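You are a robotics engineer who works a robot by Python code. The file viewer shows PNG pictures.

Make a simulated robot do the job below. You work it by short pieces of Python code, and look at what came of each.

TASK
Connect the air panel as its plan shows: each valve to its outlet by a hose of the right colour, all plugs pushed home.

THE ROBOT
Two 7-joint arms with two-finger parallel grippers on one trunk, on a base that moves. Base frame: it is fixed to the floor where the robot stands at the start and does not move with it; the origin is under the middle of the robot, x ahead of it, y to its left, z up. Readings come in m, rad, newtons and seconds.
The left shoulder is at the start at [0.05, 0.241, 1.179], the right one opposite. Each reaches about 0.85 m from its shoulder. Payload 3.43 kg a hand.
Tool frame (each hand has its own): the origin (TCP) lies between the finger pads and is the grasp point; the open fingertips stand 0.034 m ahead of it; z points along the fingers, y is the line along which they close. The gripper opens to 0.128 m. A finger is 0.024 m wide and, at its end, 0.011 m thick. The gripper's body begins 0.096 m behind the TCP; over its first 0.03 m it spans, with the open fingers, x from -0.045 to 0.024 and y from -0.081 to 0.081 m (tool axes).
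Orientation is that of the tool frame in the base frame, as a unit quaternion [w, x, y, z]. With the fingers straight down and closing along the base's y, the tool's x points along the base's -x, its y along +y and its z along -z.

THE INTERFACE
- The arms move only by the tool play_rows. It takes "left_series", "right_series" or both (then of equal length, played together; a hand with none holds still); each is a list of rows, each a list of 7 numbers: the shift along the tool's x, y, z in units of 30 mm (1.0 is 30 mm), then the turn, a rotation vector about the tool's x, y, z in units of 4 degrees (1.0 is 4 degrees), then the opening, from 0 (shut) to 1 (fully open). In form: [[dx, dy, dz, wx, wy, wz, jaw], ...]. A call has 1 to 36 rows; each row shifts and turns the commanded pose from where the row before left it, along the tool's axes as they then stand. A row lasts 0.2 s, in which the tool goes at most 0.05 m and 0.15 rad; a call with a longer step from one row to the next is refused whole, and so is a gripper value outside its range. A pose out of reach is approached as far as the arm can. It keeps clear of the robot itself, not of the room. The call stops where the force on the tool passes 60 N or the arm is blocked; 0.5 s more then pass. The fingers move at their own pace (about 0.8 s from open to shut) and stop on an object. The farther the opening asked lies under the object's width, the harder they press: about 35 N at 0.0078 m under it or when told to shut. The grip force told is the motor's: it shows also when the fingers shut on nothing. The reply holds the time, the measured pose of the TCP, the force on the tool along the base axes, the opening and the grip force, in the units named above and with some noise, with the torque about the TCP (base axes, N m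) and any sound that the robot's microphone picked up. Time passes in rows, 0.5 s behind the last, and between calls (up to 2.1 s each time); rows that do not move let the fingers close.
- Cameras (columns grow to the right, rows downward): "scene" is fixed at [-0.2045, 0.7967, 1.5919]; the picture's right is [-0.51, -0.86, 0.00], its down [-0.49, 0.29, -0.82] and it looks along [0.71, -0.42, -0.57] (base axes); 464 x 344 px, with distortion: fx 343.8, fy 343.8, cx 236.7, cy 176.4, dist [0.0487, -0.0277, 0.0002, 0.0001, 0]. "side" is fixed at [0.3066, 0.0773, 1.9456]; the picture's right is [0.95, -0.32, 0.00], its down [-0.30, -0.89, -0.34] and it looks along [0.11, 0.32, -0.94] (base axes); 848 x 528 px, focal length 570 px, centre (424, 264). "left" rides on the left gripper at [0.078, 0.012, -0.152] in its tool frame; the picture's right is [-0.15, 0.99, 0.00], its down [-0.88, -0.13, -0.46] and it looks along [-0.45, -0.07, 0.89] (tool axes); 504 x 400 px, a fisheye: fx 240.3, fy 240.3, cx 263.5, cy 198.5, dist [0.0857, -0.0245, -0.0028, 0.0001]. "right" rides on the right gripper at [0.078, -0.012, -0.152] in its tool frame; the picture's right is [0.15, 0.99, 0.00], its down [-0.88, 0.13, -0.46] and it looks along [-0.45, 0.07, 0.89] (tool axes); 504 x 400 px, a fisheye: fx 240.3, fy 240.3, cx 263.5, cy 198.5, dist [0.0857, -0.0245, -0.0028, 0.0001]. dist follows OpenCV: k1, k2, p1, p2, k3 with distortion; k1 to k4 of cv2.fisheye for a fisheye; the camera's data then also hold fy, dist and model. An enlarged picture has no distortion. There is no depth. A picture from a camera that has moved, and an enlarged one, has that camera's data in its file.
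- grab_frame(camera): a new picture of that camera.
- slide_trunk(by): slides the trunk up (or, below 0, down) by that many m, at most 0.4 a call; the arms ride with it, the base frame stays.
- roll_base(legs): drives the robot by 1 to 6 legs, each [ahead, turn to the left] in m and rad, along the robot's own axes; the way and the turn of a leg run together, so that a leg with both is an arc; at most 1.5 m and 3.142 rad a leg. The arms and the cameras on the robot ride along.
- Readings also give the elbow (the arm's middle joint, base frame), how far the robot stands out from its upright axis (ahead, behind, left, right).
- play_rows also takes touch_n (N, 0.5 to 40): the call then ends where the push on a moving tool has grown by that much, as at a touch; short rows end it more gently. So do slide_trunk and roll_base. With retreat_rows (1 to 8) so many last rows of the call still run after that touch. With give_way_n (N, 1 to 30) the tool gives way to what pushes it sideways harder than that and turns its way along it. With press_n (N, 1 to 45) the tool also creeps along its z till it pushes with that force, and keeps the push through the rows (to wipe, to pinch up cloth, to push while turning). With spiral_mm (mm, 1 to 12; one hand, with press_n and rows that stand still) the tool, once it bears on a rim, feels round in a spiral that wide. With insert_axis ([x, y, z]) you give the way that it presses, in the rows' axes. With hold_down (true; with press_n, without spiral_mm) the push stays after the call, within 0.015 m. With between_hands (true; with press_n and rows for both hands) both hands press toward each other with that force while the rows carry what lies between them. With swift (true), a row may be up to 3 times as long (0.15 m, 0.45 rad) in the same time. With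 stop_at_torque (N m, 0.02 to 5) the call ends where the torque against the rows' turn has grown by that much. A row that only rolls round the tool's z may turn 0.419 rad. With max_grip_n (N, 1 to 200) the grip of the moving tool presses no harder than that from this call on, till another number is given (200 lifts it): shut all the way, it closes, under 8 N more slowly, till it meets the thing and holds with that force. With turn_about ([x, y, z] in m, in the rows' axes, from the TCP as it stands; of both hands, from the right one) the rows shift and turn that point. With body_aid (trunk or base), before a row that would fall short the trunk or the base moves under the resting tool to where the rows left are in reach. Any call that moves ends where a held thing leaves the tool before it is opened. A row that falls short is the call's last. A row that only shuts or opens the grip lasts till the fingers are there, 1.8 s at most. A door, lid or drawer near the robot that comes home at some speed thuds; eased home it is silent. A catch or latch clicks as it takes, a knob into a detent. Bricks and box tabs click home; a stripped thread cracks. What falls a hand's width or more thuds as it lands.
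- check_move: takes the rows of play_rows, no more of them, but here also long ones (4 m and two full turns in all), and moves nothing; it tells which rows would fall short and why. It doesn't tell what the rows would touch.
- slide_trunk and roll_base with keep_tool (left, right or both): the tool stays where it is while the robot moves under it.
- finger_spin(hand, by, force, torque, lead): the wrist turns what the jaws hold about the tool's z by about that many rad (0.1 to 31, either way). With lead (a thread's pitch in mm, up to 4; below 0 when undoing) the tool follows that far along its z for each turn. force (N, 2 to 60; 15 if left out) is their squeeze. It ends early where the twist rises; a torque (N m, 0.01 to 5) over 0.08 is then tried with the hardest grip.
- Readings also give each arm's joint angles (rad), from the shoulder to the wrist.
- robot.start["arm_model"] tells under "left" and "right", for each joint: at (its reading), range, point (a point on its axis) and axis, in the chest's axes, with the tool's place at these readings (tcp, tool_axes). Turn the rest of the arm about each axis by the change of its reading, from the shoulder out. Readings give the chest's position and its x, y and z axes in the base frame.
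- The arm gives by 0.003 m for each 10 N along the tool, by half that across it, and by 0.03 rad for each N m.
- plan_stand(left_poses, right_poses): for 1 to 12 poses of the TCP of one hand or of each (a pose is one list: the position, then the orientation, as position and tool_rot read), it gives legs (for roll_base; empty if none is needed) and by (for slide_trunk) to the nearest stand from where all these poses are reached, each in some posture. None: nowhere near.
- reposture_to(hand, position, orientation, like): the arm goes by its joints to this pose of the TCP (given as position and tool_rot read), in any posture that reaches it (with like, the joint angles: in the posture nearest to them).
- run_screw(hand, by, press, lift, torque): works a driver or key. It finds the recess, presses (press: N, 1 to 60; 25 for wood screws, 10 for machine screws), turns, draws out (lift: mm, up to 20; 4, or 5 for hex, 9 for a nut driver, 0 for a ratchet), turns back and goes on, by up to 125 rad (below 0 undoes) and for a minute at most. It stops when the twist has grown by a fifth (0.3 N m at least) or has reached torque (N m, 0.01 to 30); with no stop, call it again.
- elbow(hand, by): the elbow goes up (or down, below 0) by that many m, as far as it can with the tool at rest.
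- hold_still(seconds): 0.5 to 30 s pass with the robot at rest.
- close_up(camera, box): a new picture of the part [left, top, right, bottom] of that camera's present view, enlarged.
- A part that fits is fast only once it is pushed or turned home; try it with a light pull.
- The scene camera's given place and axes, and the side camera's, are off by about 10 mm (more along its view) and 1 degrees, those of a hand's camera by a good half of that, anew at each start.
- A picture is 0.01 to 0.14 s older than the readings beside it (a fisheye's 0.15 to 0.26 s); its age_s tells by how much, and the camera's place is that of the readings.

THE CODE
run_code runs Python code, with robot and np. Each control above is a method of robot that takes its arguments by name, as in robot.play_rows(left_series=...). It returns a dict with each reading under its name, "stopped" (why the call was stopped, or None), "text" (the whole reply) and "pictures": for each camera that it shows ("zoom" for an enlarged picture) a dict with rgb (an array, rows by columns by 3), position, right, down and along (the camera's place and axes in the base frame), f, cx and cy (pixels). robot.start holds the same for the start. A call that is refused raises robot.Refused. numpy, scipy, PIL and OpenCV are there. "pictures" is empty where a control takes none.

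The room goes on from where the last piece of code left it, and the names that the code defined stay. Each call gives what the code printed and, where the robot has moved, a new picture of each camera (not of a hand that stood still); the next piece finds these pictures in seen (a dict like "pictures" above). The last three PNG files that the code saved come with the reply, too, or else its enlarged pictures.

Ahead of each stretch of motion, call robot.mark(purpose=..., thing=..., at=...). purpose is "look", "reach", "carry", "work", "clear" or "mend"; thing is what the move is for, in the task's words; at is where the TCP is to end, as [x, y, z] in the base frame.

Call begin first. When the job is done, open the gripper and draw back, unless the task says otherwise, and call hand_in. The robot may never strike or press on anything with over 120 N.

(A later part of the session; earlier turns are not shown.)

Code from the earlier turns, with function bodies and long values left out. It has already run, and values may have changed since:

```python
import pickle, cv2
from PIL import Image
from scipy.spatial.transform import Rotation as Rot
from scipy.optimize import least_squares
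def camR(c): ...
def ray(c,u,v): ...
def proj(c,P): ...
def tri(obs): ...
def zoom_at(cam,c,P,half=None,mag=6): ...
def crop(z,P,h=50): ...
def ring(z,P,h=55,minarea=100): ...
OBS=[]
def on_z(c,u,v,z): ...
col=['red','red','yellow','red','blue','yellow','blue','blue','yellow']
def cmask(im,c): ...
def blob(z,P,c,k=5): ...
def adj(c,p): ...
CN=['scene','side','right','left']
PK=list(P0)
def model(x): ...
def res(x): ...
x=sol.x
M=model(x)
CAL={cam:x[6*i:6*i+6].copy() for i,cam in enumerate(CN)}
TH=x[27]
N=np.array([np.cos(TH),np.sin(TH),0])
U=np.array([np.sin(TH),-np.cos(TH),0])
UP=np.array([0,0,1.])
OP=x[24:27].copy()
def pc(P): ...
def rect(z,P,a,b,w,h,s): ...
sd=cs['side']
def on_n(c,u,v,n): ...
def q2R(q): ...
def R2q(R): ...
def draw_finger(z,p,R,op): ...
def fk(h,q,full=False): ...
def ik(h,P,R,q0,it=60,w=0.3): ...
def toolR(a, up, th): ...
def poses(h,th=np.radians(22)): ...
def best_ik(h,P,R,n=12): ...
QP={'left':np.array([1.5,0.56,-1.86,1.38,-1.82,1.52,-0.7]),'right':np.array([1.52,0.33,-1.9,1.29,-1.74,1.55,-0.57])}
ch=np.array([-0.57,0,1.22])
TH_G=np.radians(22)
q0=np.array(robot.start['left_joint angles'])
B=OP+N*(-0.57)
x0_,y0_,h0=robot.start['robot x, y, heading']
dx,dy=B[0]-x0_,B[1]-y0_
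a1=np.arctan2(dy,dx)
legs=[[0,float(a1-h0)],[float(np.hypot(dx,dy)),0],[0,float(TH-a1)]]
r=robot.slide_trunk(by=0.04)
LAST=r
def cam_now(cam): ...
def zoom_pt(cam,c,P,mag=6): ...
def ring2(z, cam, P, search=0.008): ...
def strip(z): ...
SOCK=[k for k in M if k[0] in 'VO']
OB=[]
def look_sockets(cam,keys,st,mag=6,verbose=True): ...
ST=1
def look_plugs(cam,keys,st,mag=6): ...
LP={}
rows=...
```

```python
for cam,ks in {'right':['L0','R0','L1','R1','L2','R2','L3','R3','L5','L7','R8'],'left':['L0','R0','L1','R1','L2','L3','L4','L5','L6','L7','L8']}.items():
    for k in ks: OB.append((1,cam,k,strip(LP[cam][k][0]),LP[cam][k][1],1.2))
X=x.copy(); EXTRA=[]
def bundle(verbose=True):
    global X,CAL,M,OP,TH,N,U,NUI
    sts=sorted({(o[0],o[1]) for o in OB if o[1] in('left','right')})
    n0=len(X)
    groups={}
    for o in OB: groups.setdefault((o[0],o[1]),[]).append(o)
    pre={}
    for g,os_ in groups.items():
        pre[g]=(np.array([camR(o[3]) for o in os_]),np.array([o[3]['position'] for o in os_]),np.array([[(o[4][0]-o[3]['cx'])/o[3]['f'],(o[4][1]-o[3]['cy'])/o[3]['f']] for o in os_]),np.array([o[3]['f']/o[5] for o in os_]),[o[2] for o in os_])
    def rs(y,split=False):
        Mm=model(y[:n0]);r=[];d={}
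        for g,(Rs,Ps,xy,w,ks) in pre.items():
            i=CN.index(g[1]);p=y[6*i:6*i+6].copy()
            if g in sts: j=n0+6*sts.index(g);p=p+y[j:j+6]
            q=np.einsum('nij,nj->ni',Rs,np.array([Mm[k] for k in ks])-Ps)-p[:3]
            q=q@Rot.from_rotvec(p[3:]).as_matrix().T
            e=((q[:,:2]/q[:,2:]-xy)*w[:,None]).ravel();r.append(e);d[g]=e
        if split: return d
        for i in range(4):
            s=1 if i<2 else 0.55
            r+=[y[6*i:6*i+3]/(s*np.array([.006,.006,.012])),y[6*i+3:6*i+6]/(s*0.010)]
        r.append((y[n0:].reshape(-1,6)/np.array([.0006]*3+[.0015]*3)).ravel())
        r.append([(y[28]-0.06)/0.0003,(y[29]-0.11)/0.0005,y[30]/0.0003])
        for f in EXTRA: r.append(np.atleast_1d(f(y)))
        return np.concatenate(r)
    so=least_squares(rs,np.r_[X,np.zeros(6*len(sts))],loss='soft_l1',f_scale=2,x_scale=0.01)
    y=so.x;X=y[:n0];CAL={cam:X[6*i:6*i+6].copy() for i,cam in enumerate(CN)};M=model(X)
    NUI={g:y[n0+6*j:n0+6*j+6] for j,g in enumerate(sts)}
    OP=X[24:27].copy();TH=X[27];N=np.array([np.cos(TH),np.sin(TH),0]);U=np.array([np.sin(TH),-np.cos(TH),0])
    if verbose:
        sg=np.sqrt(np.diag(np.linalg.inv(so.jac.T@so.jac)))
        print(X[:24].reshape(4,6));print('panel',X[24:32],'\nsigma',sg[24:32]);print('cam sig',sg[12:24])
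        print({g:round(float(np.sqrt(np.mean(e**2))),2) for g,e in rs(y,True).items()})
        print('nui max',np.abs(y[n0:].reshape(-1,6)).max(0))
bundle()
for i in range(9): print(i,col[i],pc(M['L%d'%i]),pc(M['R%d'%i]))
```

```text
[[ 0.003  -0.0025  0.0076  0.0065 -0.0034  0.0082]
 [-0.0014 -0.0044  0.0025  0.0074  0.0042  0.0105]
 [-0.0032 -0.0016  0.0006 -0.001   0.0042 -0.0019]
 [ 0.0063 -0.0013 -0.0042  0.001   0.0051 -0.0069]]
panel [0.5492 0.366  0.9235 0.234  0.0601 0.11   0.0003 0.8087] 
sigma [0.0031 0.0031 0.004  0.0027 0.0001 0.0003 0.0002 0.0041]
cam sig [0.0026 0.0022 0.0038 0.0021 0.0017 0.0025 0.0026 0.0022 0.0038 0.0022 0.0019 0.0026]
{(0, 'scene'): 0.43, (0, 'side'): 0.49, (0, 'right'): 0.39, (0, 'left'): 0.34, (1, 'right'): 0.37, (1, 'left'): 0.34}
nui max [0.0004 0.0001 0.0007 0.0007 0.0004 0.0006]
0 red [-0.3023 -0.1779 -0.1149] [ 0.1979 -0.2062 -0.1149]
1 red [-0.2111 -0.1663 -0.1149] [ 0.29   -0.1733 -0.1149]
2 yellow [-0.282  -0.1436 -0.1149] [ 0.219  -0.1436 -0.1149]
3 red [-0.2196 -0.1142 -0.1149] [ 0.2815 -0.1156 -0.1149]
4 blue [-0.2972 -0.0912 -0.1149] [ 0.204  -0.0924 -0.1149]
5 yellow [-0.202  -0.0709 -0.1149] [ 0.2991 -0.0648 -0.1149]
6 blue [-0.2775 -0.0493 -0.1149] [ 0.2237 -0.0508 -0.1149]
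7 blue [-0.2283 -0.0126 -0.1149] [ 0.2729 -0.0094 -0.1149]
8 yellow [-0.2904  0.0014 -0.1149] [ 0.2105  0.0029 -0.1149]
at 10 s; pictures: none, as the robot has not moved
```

```python
from scipy.spatial.transform import Slerp
from scipy.interpolate import PchipInterpolator, CubicSpline
def W(u,n,z): return np.array([OP[0],OP[1],0])+u*U+n*N+np.array([0,0,z])
def pose(h,r=None):
    r=r or LAST; return np.array(r[h+'_position'],float),q2R(r[h+'_tool_rot'])
def chest(r=None):
    r=r or LAST; A=np.array(r['chest axes']).T;u_,_,v_=np.linalg.svd(A);return np.array(r['chest position']),u_@v_
def to_rows(p,R,seq):
    rows=[]
    for (p2,R2,j) in seq:
        d=R.T@(p2-p)/0.03;w=Rot.from_matrix(R.T@R2).as_rotvec()/np.radians(4)
        rows.append([float(v) for v in np.r_[d,w,np.clip(j/0.128,0,1)]]);p,R=p2,R2
    return rows
def curve(way):
    # way: list of (p,R,jaw); smooth curve through them, parameter 0..len-1
    t=np.arange(len(way));P=np.array([w[0] for w in way]);R0=way[0][1]
    Pl=(P-OP)@np.c_[U,N,UP]
    rv=np.array([Rot.from_matrix(w[1]@R0.T).as_rotvec() for w in way]);J=np.array([w[2] for w in way])
    f=PchipInterpolator(t,np.c_[Pl,rv,J]) 
    Bm=np.c_[U,N,UP];o=OP.copy()
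    def g(s):
        v=f(s);return o+Bm@v[:3],Rot.from_rotvec(v[3:6]).as_matrix()@R0,float(v[6])
    return g,len(way)-1
def timed(curves,v=0.036,w=0.12,ease=2.0,nmin=2):
    # curves: dict hand->(g,T); common parameter
    ss=np.linspace(0,1,301);c=np.zeros(300)
    for g,T in curves.values():
        ps=[g(s*T) for s in ss]
        dp=np.array([np.linalg.norm(b[0]-a[0]) for a,b in zip(ps,ps[1:])])/v
        dr=np.array([Rot.from_matrix(a[1].T@b[1]).magnitude() for a,b in zip(ps,ps[1:])])/w
        c=np.maximum(c,np.maximum(dp,dr))
    cum=np.r_[0,np.cumsum(c+1e-9)];n=max(nmin,int(np.ceil(cum[-1]+ease)))
    k=np.arange(n)+0.5;sp=np.minimum(1,np.minimum(k,n-k)/max(ease,1e-3));pr=np.cumsum(sp)/sp.sum()
    s=np.interp(pr*cum[-1],cum,ss)
    return {h:[g(si*T) for si in s] for h,(g,T) in curves.items()}
JAW={'left':0.128,'right':0.128}
def plan(ways,**kw):
    cv={h:curve([pose(h)+(JAW[h],)]+list(wy)) for h,wy in ways.items()}
    return timed(cv,**kw)
def series(seqs): return {h+'_series':to_rows(*pose(h),s) for h,s in seqs.items()}
def brief(r):
    print('t',r['time'],'stopped:',r['stopped'])
    for h in ('left','right'):
        if h+'_position' in r: print(' ',h,'pc',pc(r[h+'_position'])*1000,'F(u,n,z)',np.round(np.array(r[h+'_contact_force'])@np.c_[U,N,UP],1),'T',r[h+'_torque'],'open',r[h+'_opening'],'grip',r[h+'_grip_force'],'q',np.round(r[h+'_joint angles'],2))
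    known=('time','left_','right_','trunk travel','robot x','stands out','chest ')
    for l in r['text'].split('\n'):
        if not l.startswith(known): print('  >',l)
def play(seqs,quiet=False,**kw):
    global LAST
    r=robot.play_rows(**series(seqs),**kw);LAST={**LAST,**r}
    for h,s in seqs.items():
        JAW[h]=s[-1][2];p,R=pose(h)
        if not quiet: print(h,'rows',len(s),'err mm',np.round((p-s[-1][0])@np.c_[U,N,UP]*1000,1),'rot deg',np.round(np.degrees(Rot.from_matrix(R@s[-1][1].T).as_rotvec()@np.c_[U,N,UP]),2))
    if not quiet: brief(r)
    return r
def check(seqs): print(robot.check_move(**series(seqs))['text'])
TH_G=np.radians(22)
def pick_pose(P,a,phi=0.0,th=None,clear=0.0007,op=0.020,back=0.0015,shelf=None):
    # P plug centre, a plug axis toward tip; phi roll toward the robot. finger's lowest corner `clear` over the shelf
    th=TH_G if th is None else th
    a=a/np.linalg.norm(a);f=np.cross(UP,a);f*=-np.sign(f@N)
    up=UP*np.cos(phi)+f*np.sin(phi);R=toolR(a,up,th)
    zs=P[2]-0.007 if shelf is None else shelf
    E=P-a*back
    cs_=np.array([[xx,yy,0] for xx in(-.012,.012) for yy in(-op/2-.011,op/2+.011)])@R.T
    low=(E+cs_)[:,2].min();E=E+up*(zs+clear-low)/up[2]
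    return E-R[:,2]*0.034,R
def hose_axes(i):
    a=M['R%d'%i]-M['L%d'%i];a/=np.linalg.norm(a);return -a,a
aL,aR=hose_axes(4)
pL,RL=pick_pose(M['L4'],aL);pR,RR=pick_pose(M['R4'],aR)
sq=plan({'right':[(pR+UP*0.07-N*0.01,RR,0.024)]})
print(len(sq['right']));check(sq)
cp,cR=chest();tgtL=pL+UP*0.09-N*0.02
qL,e,mg=ik('left',cR.T@(tgtL-cp),cR.T@RL,QP['left']);print(qL,e,mg)
q0=np.array(LAST['left_joint angles'])
for t in np.linspace(0,1,9):
    p,r_,pts,_=fk('left',q0+(qL-q0)*t,True);print(pc(cp+cR@p),pc(cp+cR@pts[5]),cp+cR@pts[3])
```

```text
15
every row is in reach
[ 1.6554  0.8326 -1.9078  1.8415 -1.7754  1.6285 -0.4951] 1.506751317794647e-15 0.3786692730909491
[-0.2074 -0.3495  0.4229] [-0.2073 -0.3497  0.6589] [-0.0431  0.6678  1.4565]
[-0.288  -0.3065  0.405 ] [-0.3223 -0.3261  0.6377] [-0.0781  0.7078  1.4057]
[-0.355  -0.2727  0.3545] [-0.4163 -0.2991  0.5809] [-0.0904  0.7414  1.3455]
[-0.388  -0.2401  0.2798] [-0.4682 -0.2592  0.501 ] [-0.0778  0.7664  1.2851]
[-0.382  -0.2077  0.1979] [-0.4683 -0.2078  0.4176] [-0.0423  0.7811  1.234 ]
[-0.3481 -0.1796  0.1237] [-0.4212 -0.1567  0.3469] [0.0103 0.7846 1.2001]
[-0.3074 -0.1583  0.0645] [-0.3438 -0.1204  0.2945] [0.0718 0.7763 1.1881]
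[-0.2814 -0.139   0.023 ] [-0.2602 -0.1068  0.2558] [0.1328 0.7568 1.199 ]
[-0.2829 -0.1112  0.0049] [-0.1945 -0.1114  0.2237] [0.1851 0.7271 1.2303]
at 10 s; pictures: scene, side
```

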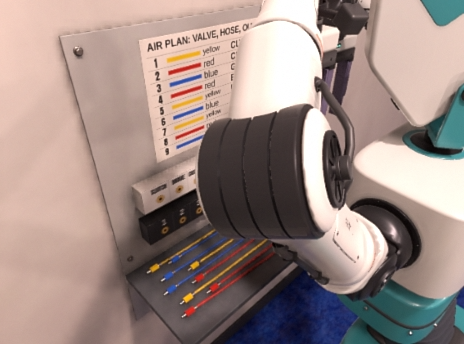

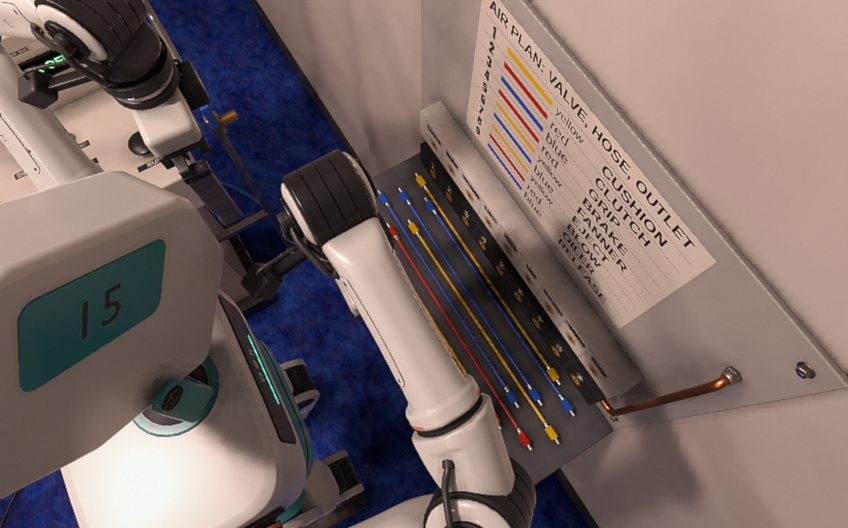

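```python
def mark(p,t,at): robot.mark(purpose=p,thing=t,at=[float(v) for v in at])
mark('reach','blue hose',pR)
r=play(sq)
mark('reach','blue hose',pL)
r=robot.reposture_to(hand='left',position=[float(v) for v in tgtL],orientation=[float(v) for v in R2q(RL)],like=[float(v) for v in qL]);LAST={**LAST,**r};brief(r)
```

```text
right rows 15 err mm [-0.9  0.8 -2.3] rot deg [-0.12  0.26 -0.14]
t 13.7 stopped: None
  left pc [-208.4625 -349.4361  423.8647] F(u,n,z) [ 0.5  0.7 -1.1] T [-0.01, -0.01, 0.02] open 0.128 grip 0.0 q [ 0.1   2.4   0.91  1.86 -0.37  1.94 -2.21]
  right pc [ 188.8617 -101.518   -17.4353] F(u,n,z) [-0.1  0.  -0.2] T [-0.01, 0.03, 0.0] open 0.0288 grip 0.1 q [ 1.8   0.24 -2.2   1.54 -1.46  1.37 -0.41]
  > right joints allow a turn about the tool's z of: [3.491, -2.443]
t 18.7 stopped: None
  left pc [-282.5169 -111.9897    5.4647] F(u,n,z) [ 0.9  0.3 -0.1] T [0.0, 0.02, -0.04] open 0.128 grip 0.0 q [ 1.62  0.84 -1.87  1.84 -1.79  1.65 -0.5 ]
  right pc [ 188.7689 -101.9071  -17.2353] F(u,n,z) [ 0.  -0.3 -0.1] T [0.0, -0.01, 0.0] open 0.0236 grip 0.1 q [ 1.82  0.22 -2.22  1.54 -1.44  1.35 -0.41]
at 19 s; pictures: scene, right, left, side
```

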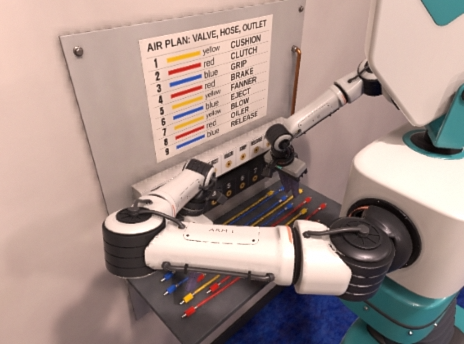

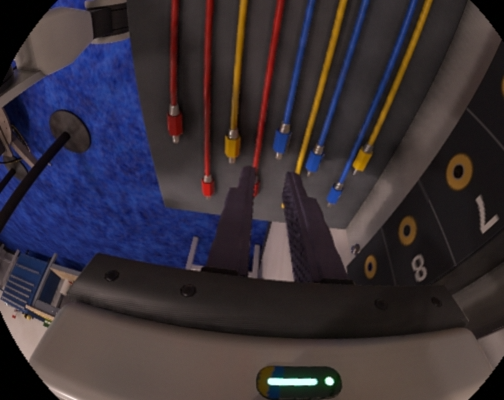

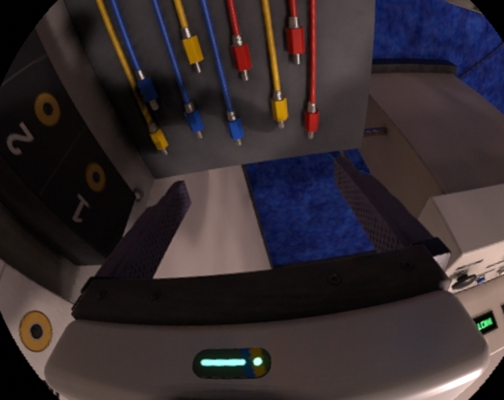

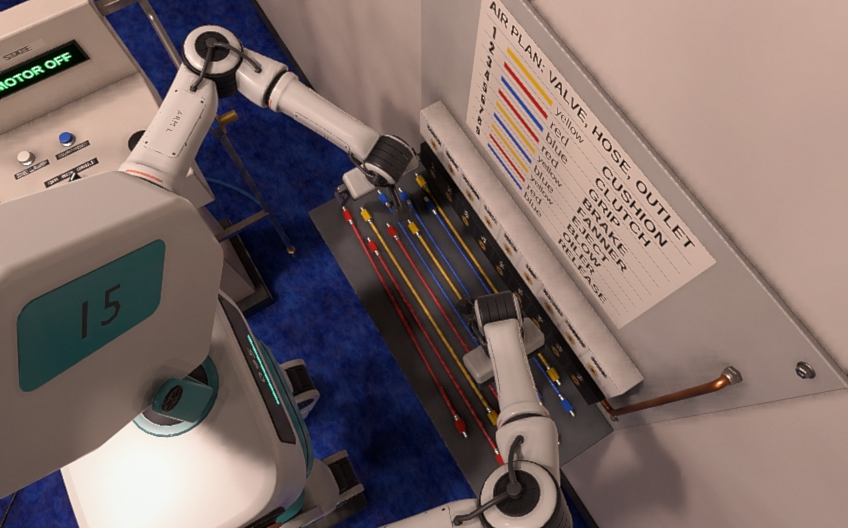

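```python
def hexverts(P,a,up=UP):
    a=a/np.linalg.norm(a);up=up-a*(a@up);up=up/np.linalg.norm(up);s=np.cross(up,a)
    an=np.arange(6)*np.pi/3;rc=0.007/np.cos(np.pi/6)
    return np.array([P+a*t+rc*(np.cos(b)*s+np.sin(b)*up) for t in(-.012,.012) for b in an])
def hullc(pts):
    h=cv2.convexHull(np.float32(pts));m=cv2.moments(h);return np.array([m['m10'],m['m01']])/m['m00'],m['m00'],h
def plug_obs(z,cam,P,a,c):
    za=adj(z,CAL[cam]);uv=proj(za,P)[0];mc,ma,mh=hullc(proj(za,hexverts(P,a)))
    m=cv2.morphologyEx(cmask(z['rgb'],c),cv2.MORPH_OPEN,np.ones((5,5),np.uint8))
    n,lab,st,cen=cv2.connectedComponentsWithStats(m)
    ds=[np.hypot(*(cen[i]-uv)) if st[i,4]>0.3*ma else 1e9 for i in range(1,n)]
    if not ds or min(ds)>1e8: return None
    i=int(np.argmin(ds))+1;ys,xs=np.nonzero(lab==i);oc,oa,oh=hullc(np.c_[xs,ys])
    im=np.clip(z['rgb']*1.5,0,255).astype(np.uint8);cv2.polylines(im,[np.int32(mh)],True,(0,255,0),1);cv2.polylines(im,[np.int32(oh)],True,(255,255,255),1)
    return oc-(mc-uv),oa/ma,np.linalg.norm(oc-mc),crop({**za,'rgb':im},P,110)
def axis_of(k): return hose_axes(int(k[1]))[0 if k[0]=='L' else 1]
ST=2;ims=[];tmp=[]
for cam,s in (('right','R'),('left','L')):
    look_sockets(cam,SOCK,ST,mag=4)
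    c=cam_now(cam)
    for i in range(9):
        k=s+str(i);z=zoom_pt(cam,c,M[k],5)
        o=plug_obs(z,cam,M[k],axis_of(k),col[i]) if z else None
        if o: print(cam,k,round(o[1],2),round(o[2],1));ims.append(o[3]);tmp.append((ST,cam,k,strip(z),o[0],1.0,o[1]))
def sheet(ims,n=6,name='a.png'):
    ims=list(ims)+[np.zeros_like(ims[0])]*(-len(ims)%n)
    Image.fromarray(np.vstack([np.hstack(ims[i:i+n]) for i in range(0,len(ims),n)])).save(name)
sheet(ims)
```

```text
right V7(-1.1,3.8,r10.2) V8(-2.0,3.7,r10.2) V9(-3.1,3.6,r10.4)
right R0 0.91 14.4
right R1 0.84 12.4
right R2 0.91 15.2
right R3 0.76 177.0
right R4 0.82 15.8
right R5 0.57 206.4
right R6 0.87 14.0
right R7 0.88 12.7
right R8 0.97 12.5
left V1(3.1,-1.0,r10.5) O1(2.7,-0.3,r10.3) V2(3.5,-0.9,r10.7)
left L0 0.94 20.5
left L1 0.99 26.8
left L2 0.94 21.2
left L3 0.96 25.6
left L4 0.85 18.2
left L5 0.9 23.3
left L6 0.8 16.0
left L7 0.9 18.2
left L8 0.88 13.8
at 19 s; pictures: a.png
```

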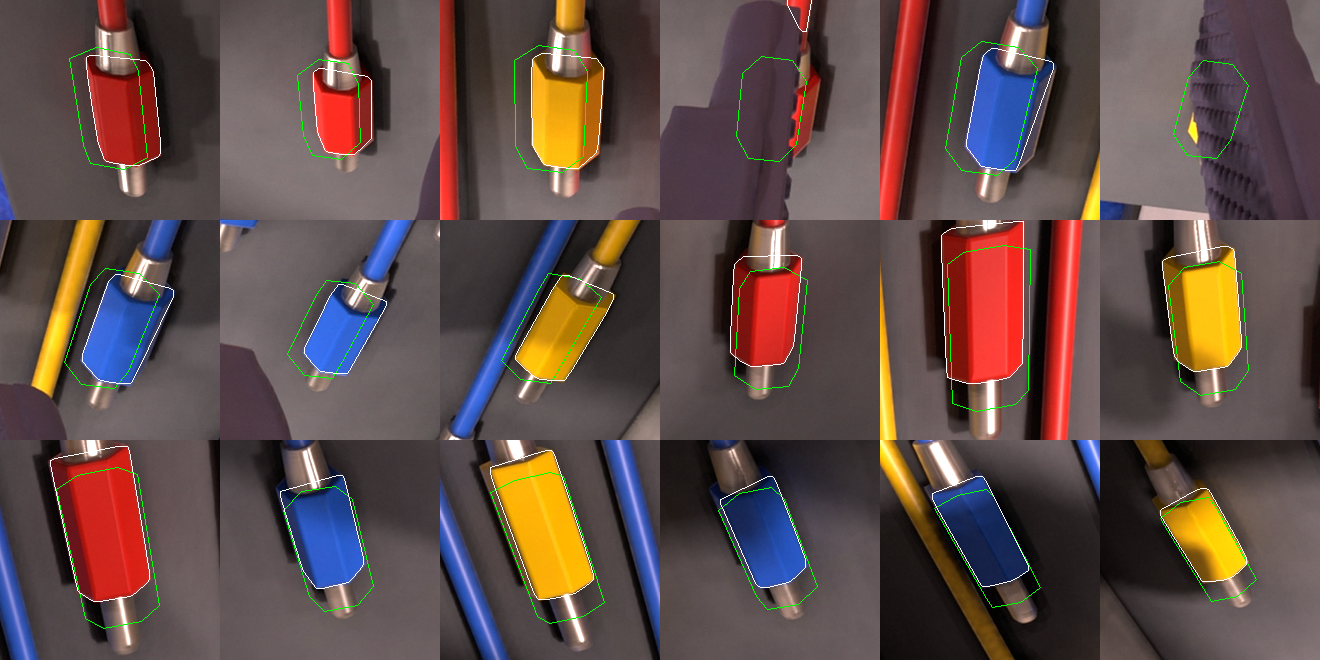

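```python
def cmask(im,c):
    f=cv2.GaussianBlur(im,(3,3),0).astype(float)+1;R_,G_,B_=f[...,0],f[...,1],f[...,2]
    if c=='red': m=(R_>2.2*G_)&(R_>2.2*B_)&(R_>30)
    if c=='yellow': m=(R_>2.3*B_)&(G_>0.5*R_)&(G_<0.9*R_)&(R_>35)
    if c=='blue': m=(B_>1.55*R_)&(B_>1.25*G_)&(B_>22)
    return m.astype(np.uint8)
ims=[];tmp=[]
for cam,s in (('right','R'),('left','L')):
    c=cam_now(cam)
    for i in range(9):
        k=s+str(i)
        if k in('R3','R5'): continue
        z=zoom_pt(cam,c,M[k],5)
        o=plug_obs(z,cam,M[k],axis_of(k),col[i]) if z else None
        if o: tmp.append((cam,k,z));OB.append((ST,cam,k,strip(z),o[0],1.5))
bundle()
for cam,k,z in tmp:
    o=plug_obs(z,cam,M[k],axis_of(k),col[int(k[1])]);print(k,round(o[1],2),round(o[2],1),end='; ');ims.append(o[3])
sheet(ims)
```

```text
[[ 0.0068  0.0001  0.0092  0.0046 -0.      0.0059]
 [-0.004  -0.0013  0.0051  0.0056  0.0003  0.012 ]
 [-0.0036 -0.004   0.0033  0.0031  0.0058 -0.0009]
 [ 0.0049 -0.0015 -0.0012  0.0029  0.0041 -0.0075]]
panel [ 0.5505  0.3651  0.9218  0.2344  0.0601  0.1101 -0.0002  0.8056] 
sigma [0.0006 0.0006 0.0024 0.0015 0.0001 0.0002 0.0001 0.0025]
cam sig [0.0007 0.0017 0.0017 0.0013 0.0013 0.0016 0.0007 0.0017 0.0017 0.0013 0.0013 0.0016]
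{(0, 'scene'): 0.61, (0, 'side'): 0.46, (0, 'right'): 0.61, (0, 'left'): 0.39, (1, 'right'): 0.42, (1, 'left'): 0.44, (2, 'right'): 0.9, (2, 'left'): 0.9}
nui max [0.0007 0.0007 0.0009 0.0009 0.0018 0.0018]
R0 0.94 2.6; R1 0.88 1.9; R2 0.96 2.8; R4 0.86 2.5; R6 0.92 1.8; R7 0.96 2.2; R8 0.99 1.4; L0 0.95 5.2; L1 0.96 4.5; L2 0.95 4.8; L3 0.93 3.8; L4 0.94 4.9; L5 0.95 3.7; L6 0.94 5.4; L7 0.93 2.9; L8 0.98 4.6;
at 19 s; pictures: a.png
```

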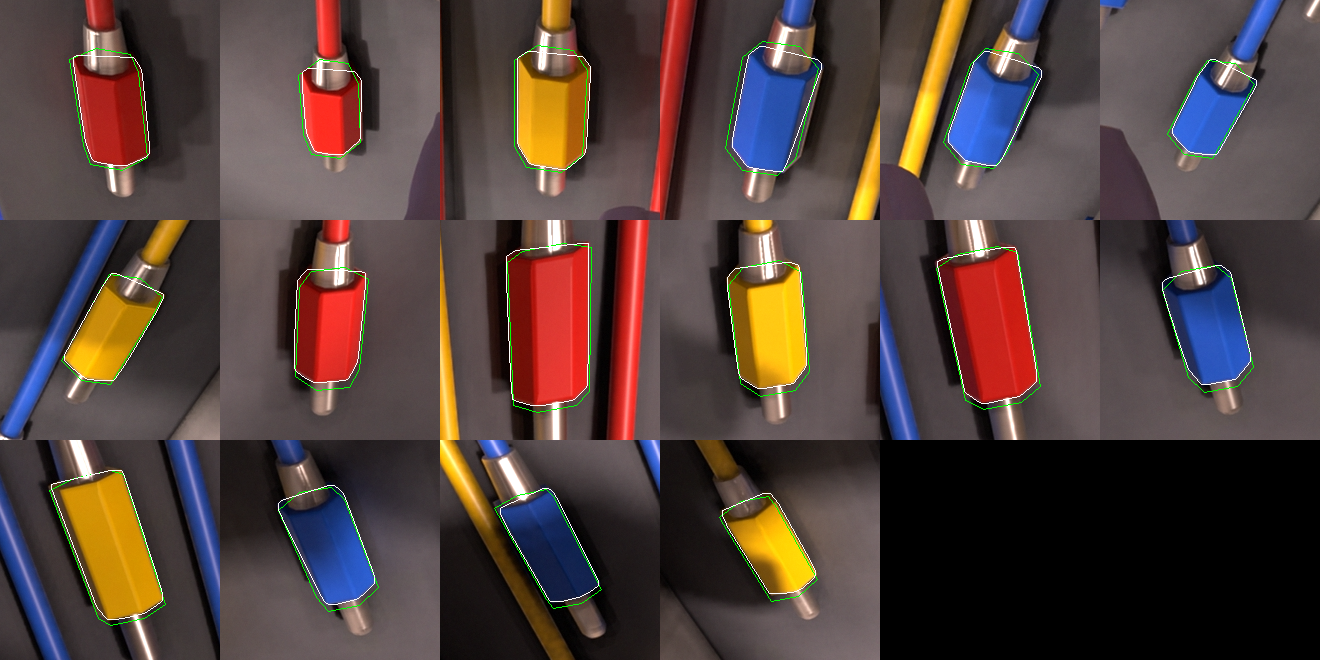

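```python
aL,aR=hose_axes(4)
pL,RL=pick_pose(M['L4'],aL,op=0.021);pR,RR=pick_pose(M['R4'],aR,op=0.021)
mark('reach','blue hose',pL)
sq=plan({'left':[(pL+UP*0.045,RL,0.021),(pL+UP*0.014,RL,0.021)],'right':[(pR+UP*0.04,RR,0.021),(pR+UP*0.014,RR,0.021)]},v=0.018,ease=2)
r=play(sq)
```

```text
left rows 7 err mm [-1.4  1.6 -1.8] rot deg [-0.09  0.26  0.15]
right rows 7 err mm [ 0.6 -0.9 -0.8] rot deg [ 0.08 -0.1   0.31]
t 20.7 stopped: None
  left pc [-284.2396  -88.5846  -74.2527] F(u,n,z) [-0.6 -0.1  0. ] T [-0.01, 0.01, 0.01] open 0.0205 grip 0.0 q [ 1.47  0.74 -1.92  1.64 -1.89  1.49 -0.53]
  right pc [190.1538 -92.3758 -73.2527] F(u,n,z) [0.7 0.2 0.3] T [0.0, 0.01, 0.03] open 0.0208 grip 0.0 q [ 1.67  0.19 -2.23  1.42 -1.54  1.3  -0.42]
  > left joints allow a turn about the tool's z of: [2.443, -3.665]
  > right joints allow a turn about the tool's z of: [3.491, -2.443]
at 21 s; pictures: scene, right, left, side
```

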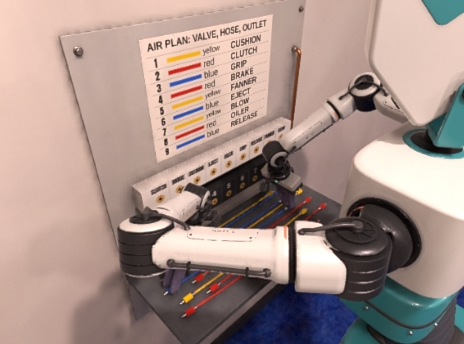

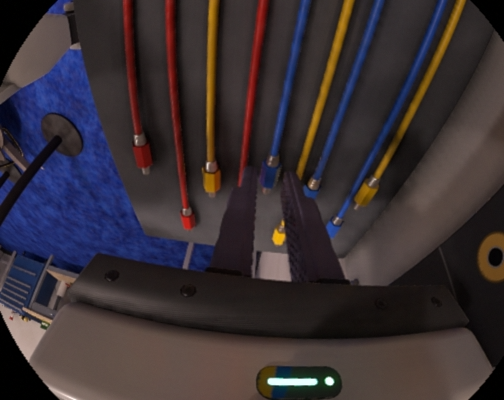

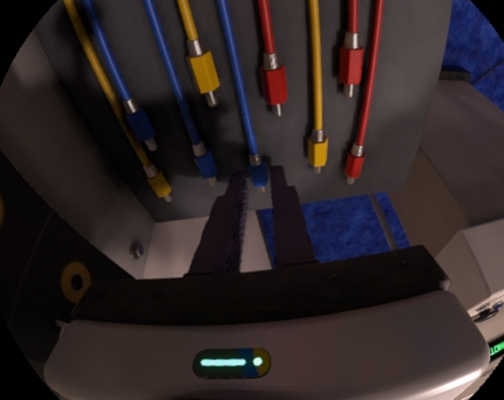

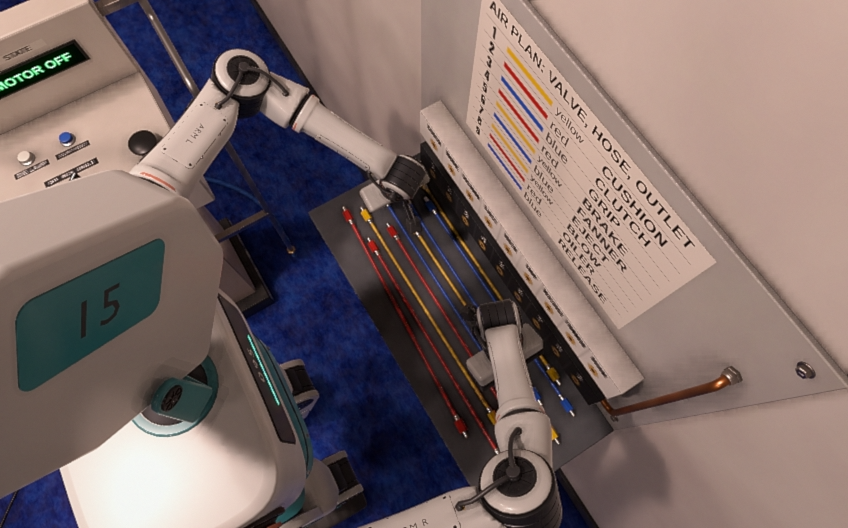

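```python
ST=3;ims=[];tmp=[]
for cam,s,ks in (('right','R',[0,1,2,4,7,8]),('left','L',[0,1,2,3,4,5,6,7,8])):
    look_sockets(cam,['V1','V2','V8','V9','V7'],ST,mag=4)
    c=cam_now(cam)
    for i in ks:
        k=s+str(i)
        z=zoom_pt(cam,c,M[k],4)
        o=plug_obs(z,cam,M[k],axis_of(k),col[i]) if z else None
        if o: print(k,round(o[1],2),round(o[2],1),end='; ');ims.append(o[3]);tmp.append((ST,cam,k,strip(z),o[0],1.5,o[1]))
sheet(ims)
def zoom_tool(h,pt,mag=5):
    c=cam_now(h);p,R=pose(h);return adj(zoom_pt(h,c,p+R@pt,mag),CAL[h])
zz=[zoom_tool(h,np.array([0,0,0.034])) for h in('left','right')]
Image.fromarray(np.hstack([np.clip(draw_finger(z,*pose(h),LAST[h+'_opening'])*2.0,0,255).astype(np.uint8) for z,h in zip(zz,('left','right'))])).save('b.png')
```

```text
right V7(0.1,-0.8,r10.4)
R0 0.9 5.5; R1 0.83 4.3; R2 0.58 15.1; R4 0.83 9.2; R7 0.8 9.2; R8 0.96 8.7; left V1(-0.4,-1.2,r10.4)
L0 0.91 5.2; L1 0.97 6.0; L2 0.93 6.5; L3 0.92 7.8; L4 0.9 7.7; L5 0.95 7.2; L6 0.93 9.1; L7 0.94 7.4; L8 0.86 6.1;
at 21 s; pictures: a.png, b.png
```

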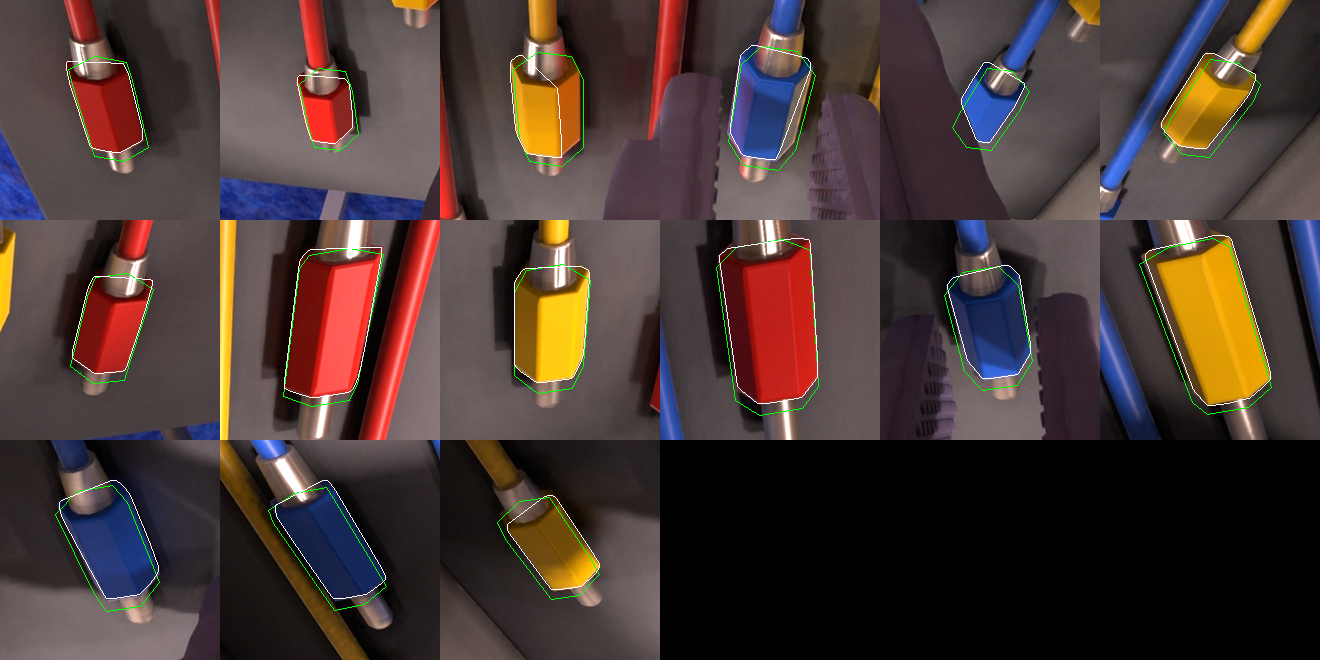

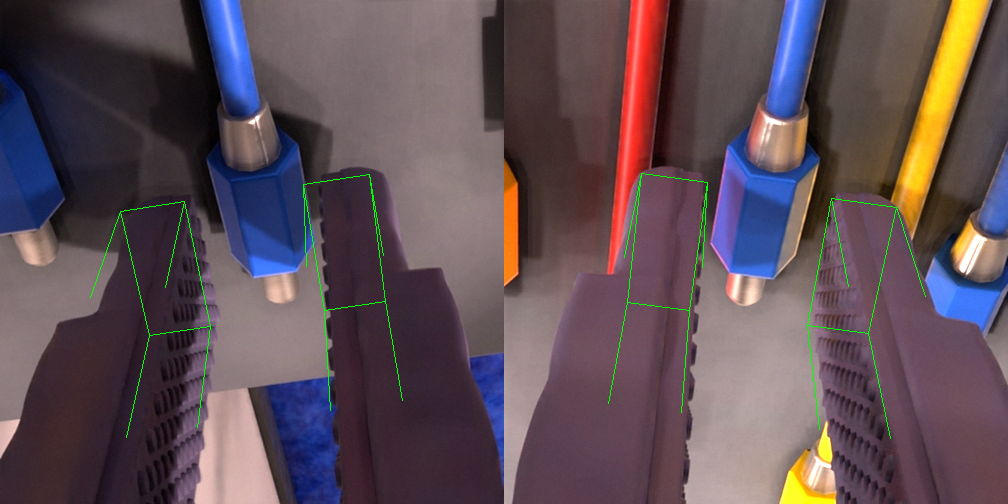

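```python
for t in tmp:
    if t[2] not in('R2','R7'): OB.append(t[:6])
scr={'right':[(112,276),(188,291),(381,305),(437,302)],'left':[(102,295),(155,296),(335,280),(408,266)]}
ims=[];SZ={}
for h in scr:
    for j,(u_,v_) in enumerate(scr[h]):
        z=robot.close_up(camera=h,box=[u_-42,v_-33,u_+42,v_+33])['pictures']['zoom'];SZ[h,j]=z
        c=cam_now(h);p_,d_=ray(c,u_,v_);uv=proj(z,p_+d_*0.08)[0]
        u0,v0=int(uv[0])-100,int(uv[1])-100;SZ[h,j,'o']=(u0,v0)
        im=np.clip(z['rgb'][v0:v0+200,u0:u0+200]*3.0,0,255).astype(np.uint8)
        ims.append(im)
sheet(ims,4)
zf={h:zoom_pt(h,cam_now(h),pose(h)[0]+pose(h)[1]@np.array([0.012,0,0.02]),5) for h in('left','right')}
Image.fromarray(cv2.resize(np.hstack([np.clip(zf[h]['rgb'][120:400]*2.2,0,255).astype(np.uint8) for h in zf]),None,fx=1.5,fy=1.5,interpolation=cv2.INTER_CUBIC)).save('b.png')
```

```text
at 21 s; pictures: a.png, b.png
```

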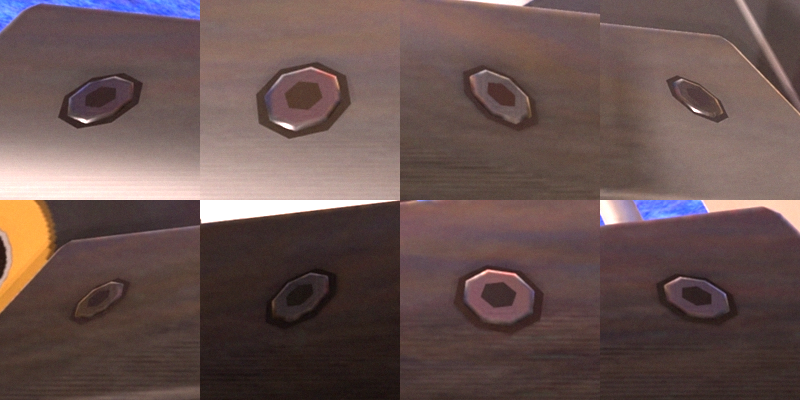

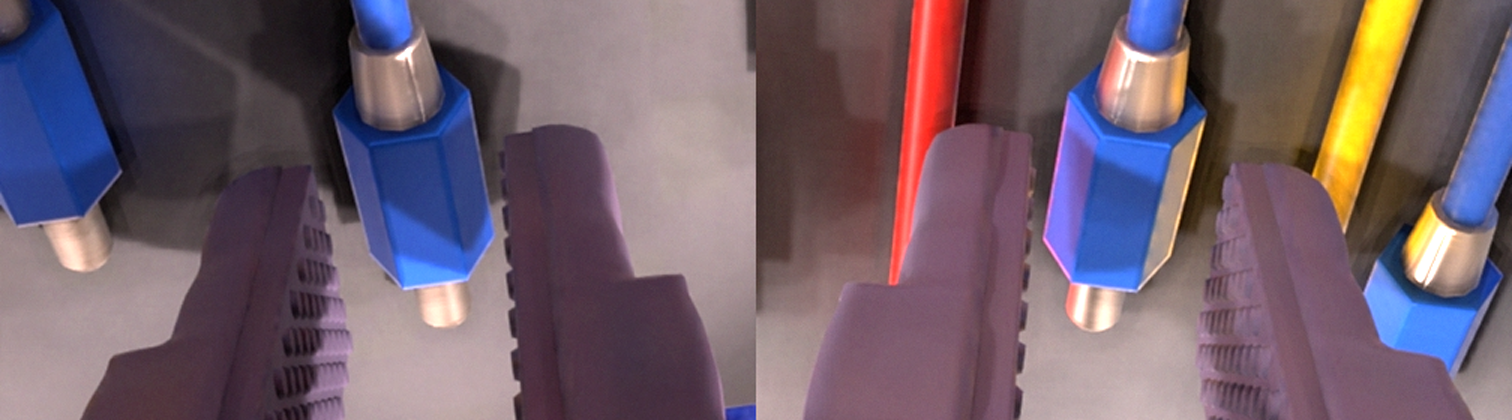

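```python
for h in ('left','right'):
    for r_ in (robot.start,LAST):
        c=r_['pictures'].get(h) or cam_now(h);p,R=pose(h,r_)
        print(h,R.T@(c['position']-p),(camR(c)@R).ravel())
    for i in range(3):
        g=robot.grab_frame(camera=h);print(g['pictures'][h]['position'],g['pictures'][h]['along'],[k for k in g if k not in('pictures',)],g['text'])
```

```text
left [ 0.0783  0.0107 -0.1517] [-0.1482  0.989   0.0003 -0.8802 -0.1318 -0.456  -0.451  -0.0678  0.89  ]
left [ 0.0785  0.0129 -0.1515] [-0.1464  0.9892 -0.0001 -0.8811 -0.1304 -0.4546 -0.4497 -0.0664  0.8907]
[0.4161 0.4916 0.958 ] [-0.1114  0.7482 -0.654 ] ['stopped', 'text', 'taken'] taken
[0.4161 0.4916 0.958 ] [-0.1114  0.7482 -0.654 ] ['stopped', 'text', 'taken'] taken
[0.4161 0.4916 0.958 ] [-0.1114  0.7482 -0.654 ] ['stopped', 'text', 'taken'] taken
right [ 0.0766 -0.0108 -0.1519] [ 0.1451  0.9894 -0.0001 -0.8807  0.1291 -0.4558 -0.451   0.0663  0.8901]
right [ 0.0785 -0.0115 -0.1541] [ 0.1442  0.9895  0.0004 -0.8806  0.1285 -0.4561 -0.4513  0.0654  0.8899]
[0.4628 0.283  0.9617] [ 0.2414 -0.7163 -0.6547] ['stopped', 'text', 'taken'] taken
[0.4628 0.283  0.9617] [ 0.2414 -0.7163 -0.6547] ['stopped', 'text', 'taken'] taken
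[0.4628 0.283  0.9617] [ 0.2414 -0.7163 -0.6547] ['stopped', 'text', 'taken'] taken
at 21 s; pictures: none, as the robot has not moved
```

```python
def orth(A): u_,_,v_=np.linalg.svd(A);return u_@v_
CT={'right':(np.array([0.078,-0.012,-0.152]),orth(np.array([[0.146,0.9893,0],[-0.8806,0.130,-0.4557],[-0.4508,0.0665,0.8901]]))),
    'left':(np.array([0.078,0.012,-0.152]),orth(np.array([[-0.146,0.9893,0],[-0.8806,-0.130,-0.4557],[-0.4508,-0.0665,0.8901]])))}
def in_tool(z,h,cal=True):
    c=dict(z);c['position']=CT[h][0];c['right'],c['down'],c['along']=CT[h][1]
    return adj(c,CAL[h]) if cal else c
GF=[]
sp={'right':[(100,101),(104,100),(100,98),(97,99)],'left':[(100,100),(101,98),(99,99),(97,98)]}
for h in sp:
    for j in range(4):
        GF.append((h,[0,1,1,0][j],[-1,-1,1,1][j],0.0,in_tool(strip(SZ[h,j]),h,False),np.array(sp[h][j])+SZ[h,j,'o']))
for h,off,pts in (('left',0,[(309,166),(505,136),(110,357),(684,276)]),('right',756,[(1030,136),(1231,164),(846,283),(1441,360)])):
    for j,(u_,v_) in enumerate(pts):
        GF.append((h,2+j//2,[-1,1][j%2],0.0105,in_tool(strip(zf[h]),h,False),np.array([(u_-off+.5)/1.5-.5,(v_+.5)/1.5-.5+120])))
X=np.r_[X[:68],0.024,0.055,-0.103, 0.024,0.03,-0.103, 0.012,0.0005,0.034, 0.012,0.015,0.0]
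def gf_res(y):
    r=[]
    for h,f,s,o,c,uv in GF:
        P=y[68+3*f:71+3*f]*[1,s,1]+[0,s*o,0];i=CN.index(h)
        q=Rot.from_rotvec(y[6*i+3:6*i+6]).as_matrix()@(CT[h][1]@(P-CT[h][0])-y[6*i:6*i+3])
        r+=list((q[:2]/q[2]*c['f']+[c['cx'],c['cy']]-uv)/1.5)
    r+=list((y[74:77]-[0.012,0.0005,0.0338])/[0.0005,0.0005,0.0005])+[(y[68]-0.023)/0.003,(y[71]-y[68])/0.0003,(y[73]-y[70])/0.0003,(y[77]-0.0125)/0.002]
    return r
EXTRA=[gf_res]
bundle();print(X[68:].reshape(4,3));print(np.round(gf_res(X),1))
```

```text
[[ 0.0065 -0.0011  0.0094  0.0047 -0.0005  0.005 ]
 [-0.0034 -0.0013  0.0046  0.0056 -0.0001  0.0109]
 [-0.0033 -0.0025  0.0033  0.0031  0.0052 -0.0029]
 [ 0.0038 -0.0013 -0.0022  0.0043  0.004  -0.0085]]
panel [ 0.5511  0.3645  0.9226  0.2332  0.06    0.11   -0.0001  0.8062] 
sigma [0.0004 0.0003 0.0009 0.001  0.0001 0.0001 0.0001 0.001 ]
cam sig [0.0002 0.0006 0.0007 0.001  0.0011 0.001  0.0002 0.0006 0.0007 0.001  0.0011 0.001 ]
{(0, 'scene'): 0.7, (0, 'side'): 0.47, (0, 'right'): 0.67, (0, 'left'): 0.44, (1, 'right'): 0.44, (1, 'left'): 0.46, (2, 'right'): 0.74, (2, 'left'): 0.84, (3, 'right'): 0.81, (3, 'left'): 0.64}
nui max [0.0014 0.0009 0.0017 0.0017 0.0022 0.0023]
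[[ 0.0243  0.0527 -0.1042]
 [ 0.0244  0.0288 -0.1042]
 [ 0.0121  0.0007  0.0339]
 [ 0.0127  0.0158 -0.0107]]
[ 0.2 -0.9 -0.1  0.1 -0.2  0.7 -0.3  0.7 -0.7  0.4  0.2 -0.1  0.2 -0.6 -0.2  0.1  0.2  0.1 -0.1  0.5  0.3  0.  -0.2 -0.2  0.4 -0.   0.6 -0.3 -0.2 -0.   0.2
  0.2  0.1  0.5  0.2  0.4  0.2 -0.2  0.1]
at 21 s; pictures: none, as the robot has not moved
```

```python
def fuse(h):
    # tool pose from the reading and the hand camera's place together
    p,R=pose(h);c=cam_now(h);R2=camR(c).T@CT[h][1];Rm=orth(R+R2)
    return (p+np.array(c['position'])-Rm@CT[h][0])/2,Rm
def refresh():
    for h in('left','right'):
        p,R=fuse(h);LAST[h+'_position']=p;LAST[h+'_tool_rot']=R2q(R)
def lowest(h,op=None):
    p,R=pose(h);op=LAST[h+'_opening'] if op is None else op
    return min((p+R@np.array([xx,yy,.034]))[2] for xx in(-.012,.012) for yy in(-op/2-.011,op/2+.011))
refresh()
aL,aR=hose_axes(4)
pL,RL=pick_pose(M['L4'],aL,op=0.021,clear=-0.001);pR,RR=pick_pose(M['R4'],aR,op=0.021,clear=-0.001)
print(pc(pL),pc(pR),pc(pose('left')[0]),pc(pose('right')[0]))
sq=plan({'left':[(pL+UP*0.007,RL,0.021),(pL,RL,0.021)],'right':[(pR+UP*0.007,RR,0.021),(pR,RR,0.021)]},v=0.003,ease=1)
r=play(sq,touch_n=3)
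refresh();print(lowest('left'),lowest('right'))
```

```text
[-0.2828 -0.0901 -0.0884] [ 0.1893 -0.0914 -0.0884] [-0.2847 -0.0899 -0.0755] [ 0.1889 -0.0924 -0.0732]
left rows 7 err mm [ 0.7 -0.7  6.3] rot deg [ 0.24 -0.19  0.06]
right rows 7 err mm [0.9 1.5 5.3] rot deg [ 0.01 -0.24 -0.22]
t 22.6 stopped: stopped in row 7 (right hand): the force on the tool changed by as much as was asked; the commanded pose now lies on the row's line, as far along as the tool got
  left pc [-282.1175  -90.8849  -82.0941] F(u,n,z) [ 0.7 -0.4  0.6] T [-0.07, 0.03, 0.02] open 0.0205 grip 0.0 q [ 1.44  0.73 -1.92  1.63 -1.91  1.47 -0.52]
  right pc [190.1934 -89.9108 -83.0941] F(u,n,z) [-0.1  0.3  0.8] T [0.01, -0.02, -0.01] open 0.0208 grip 0.0 q [ 1.6   0.21 -2.18  1.39 -1.6   1.34 -0.42]
  > left joints allow a turn about the tool's z of: [2.443, -3.665]
  > right joints allow a turn about the tool's z of: [3.491, -2.443]
  > stopped in row 7 (right hand): the force on the tool changed by as much as was asked; the commanded pose now lies on the row's line, as far along as the tool got
0.8027600712462254 0.8042875907320559
at 23 s; pictures: scene, right, left, side
```

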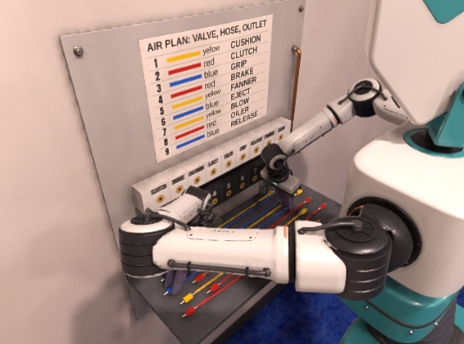

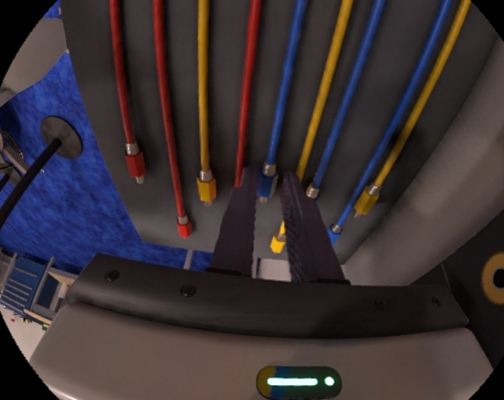

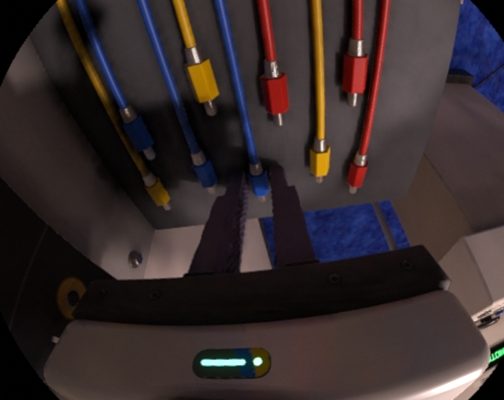

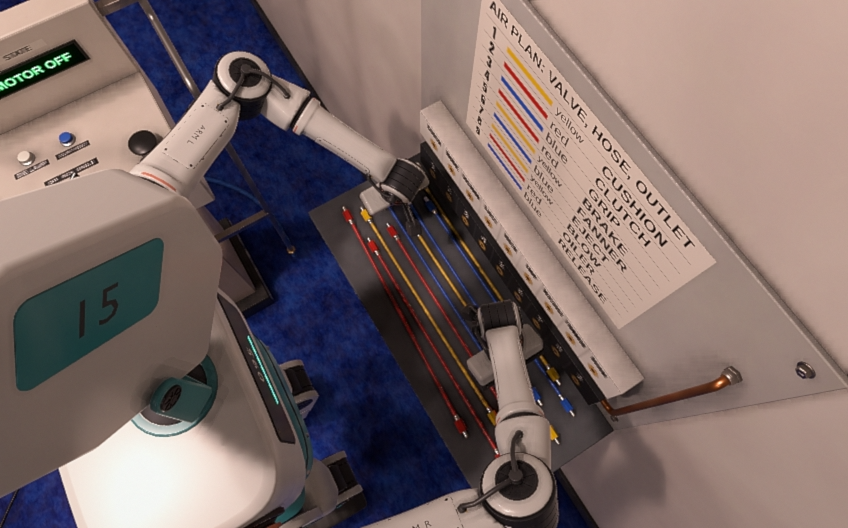

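```python
def both_zoom(name='b.png',mag=4,gain=2.0,pt=(0,0,0.034)):
    zz=[zoom_tool(h,np.array(pt),mag) for h in('left','right')]
    Image.fromarray(np.hstack([np.clip(z['rgb']*gain,0,255).astype(np.uint8) for z in zz])).save(name);return zz
zz=both_zoom()
cS=cam_now('scene');cD=cam_now('side')
z=zoom_pt('scene',cS,M['R4'],6);z2_=zoom_pt('scene',cS,M['L4'],6)
Image.fromarray(cv2.resize(np.hstack([np.clip(draw_finger(adj(z2_,CAL['scene']),*pose('left'),0.021)*1.5,0,255),np.clip(draw_finger(adj(z,CAL['scene']),*pose('right'),0.021)*1.5,0,255)]).astype(np.uint8),None,fx=1.6,fy=1.6,interpolation=cv2.INTER_CUBIC)).save('a.png')
print(pc(pose('left')[0]),pc(pose('right')[0]))
```

```text
[-0.2818 -0.0902 -0.0837] [ 0.19   -0.0892 -0.0823]
at 23 s; pictures: b.png, a.png
```

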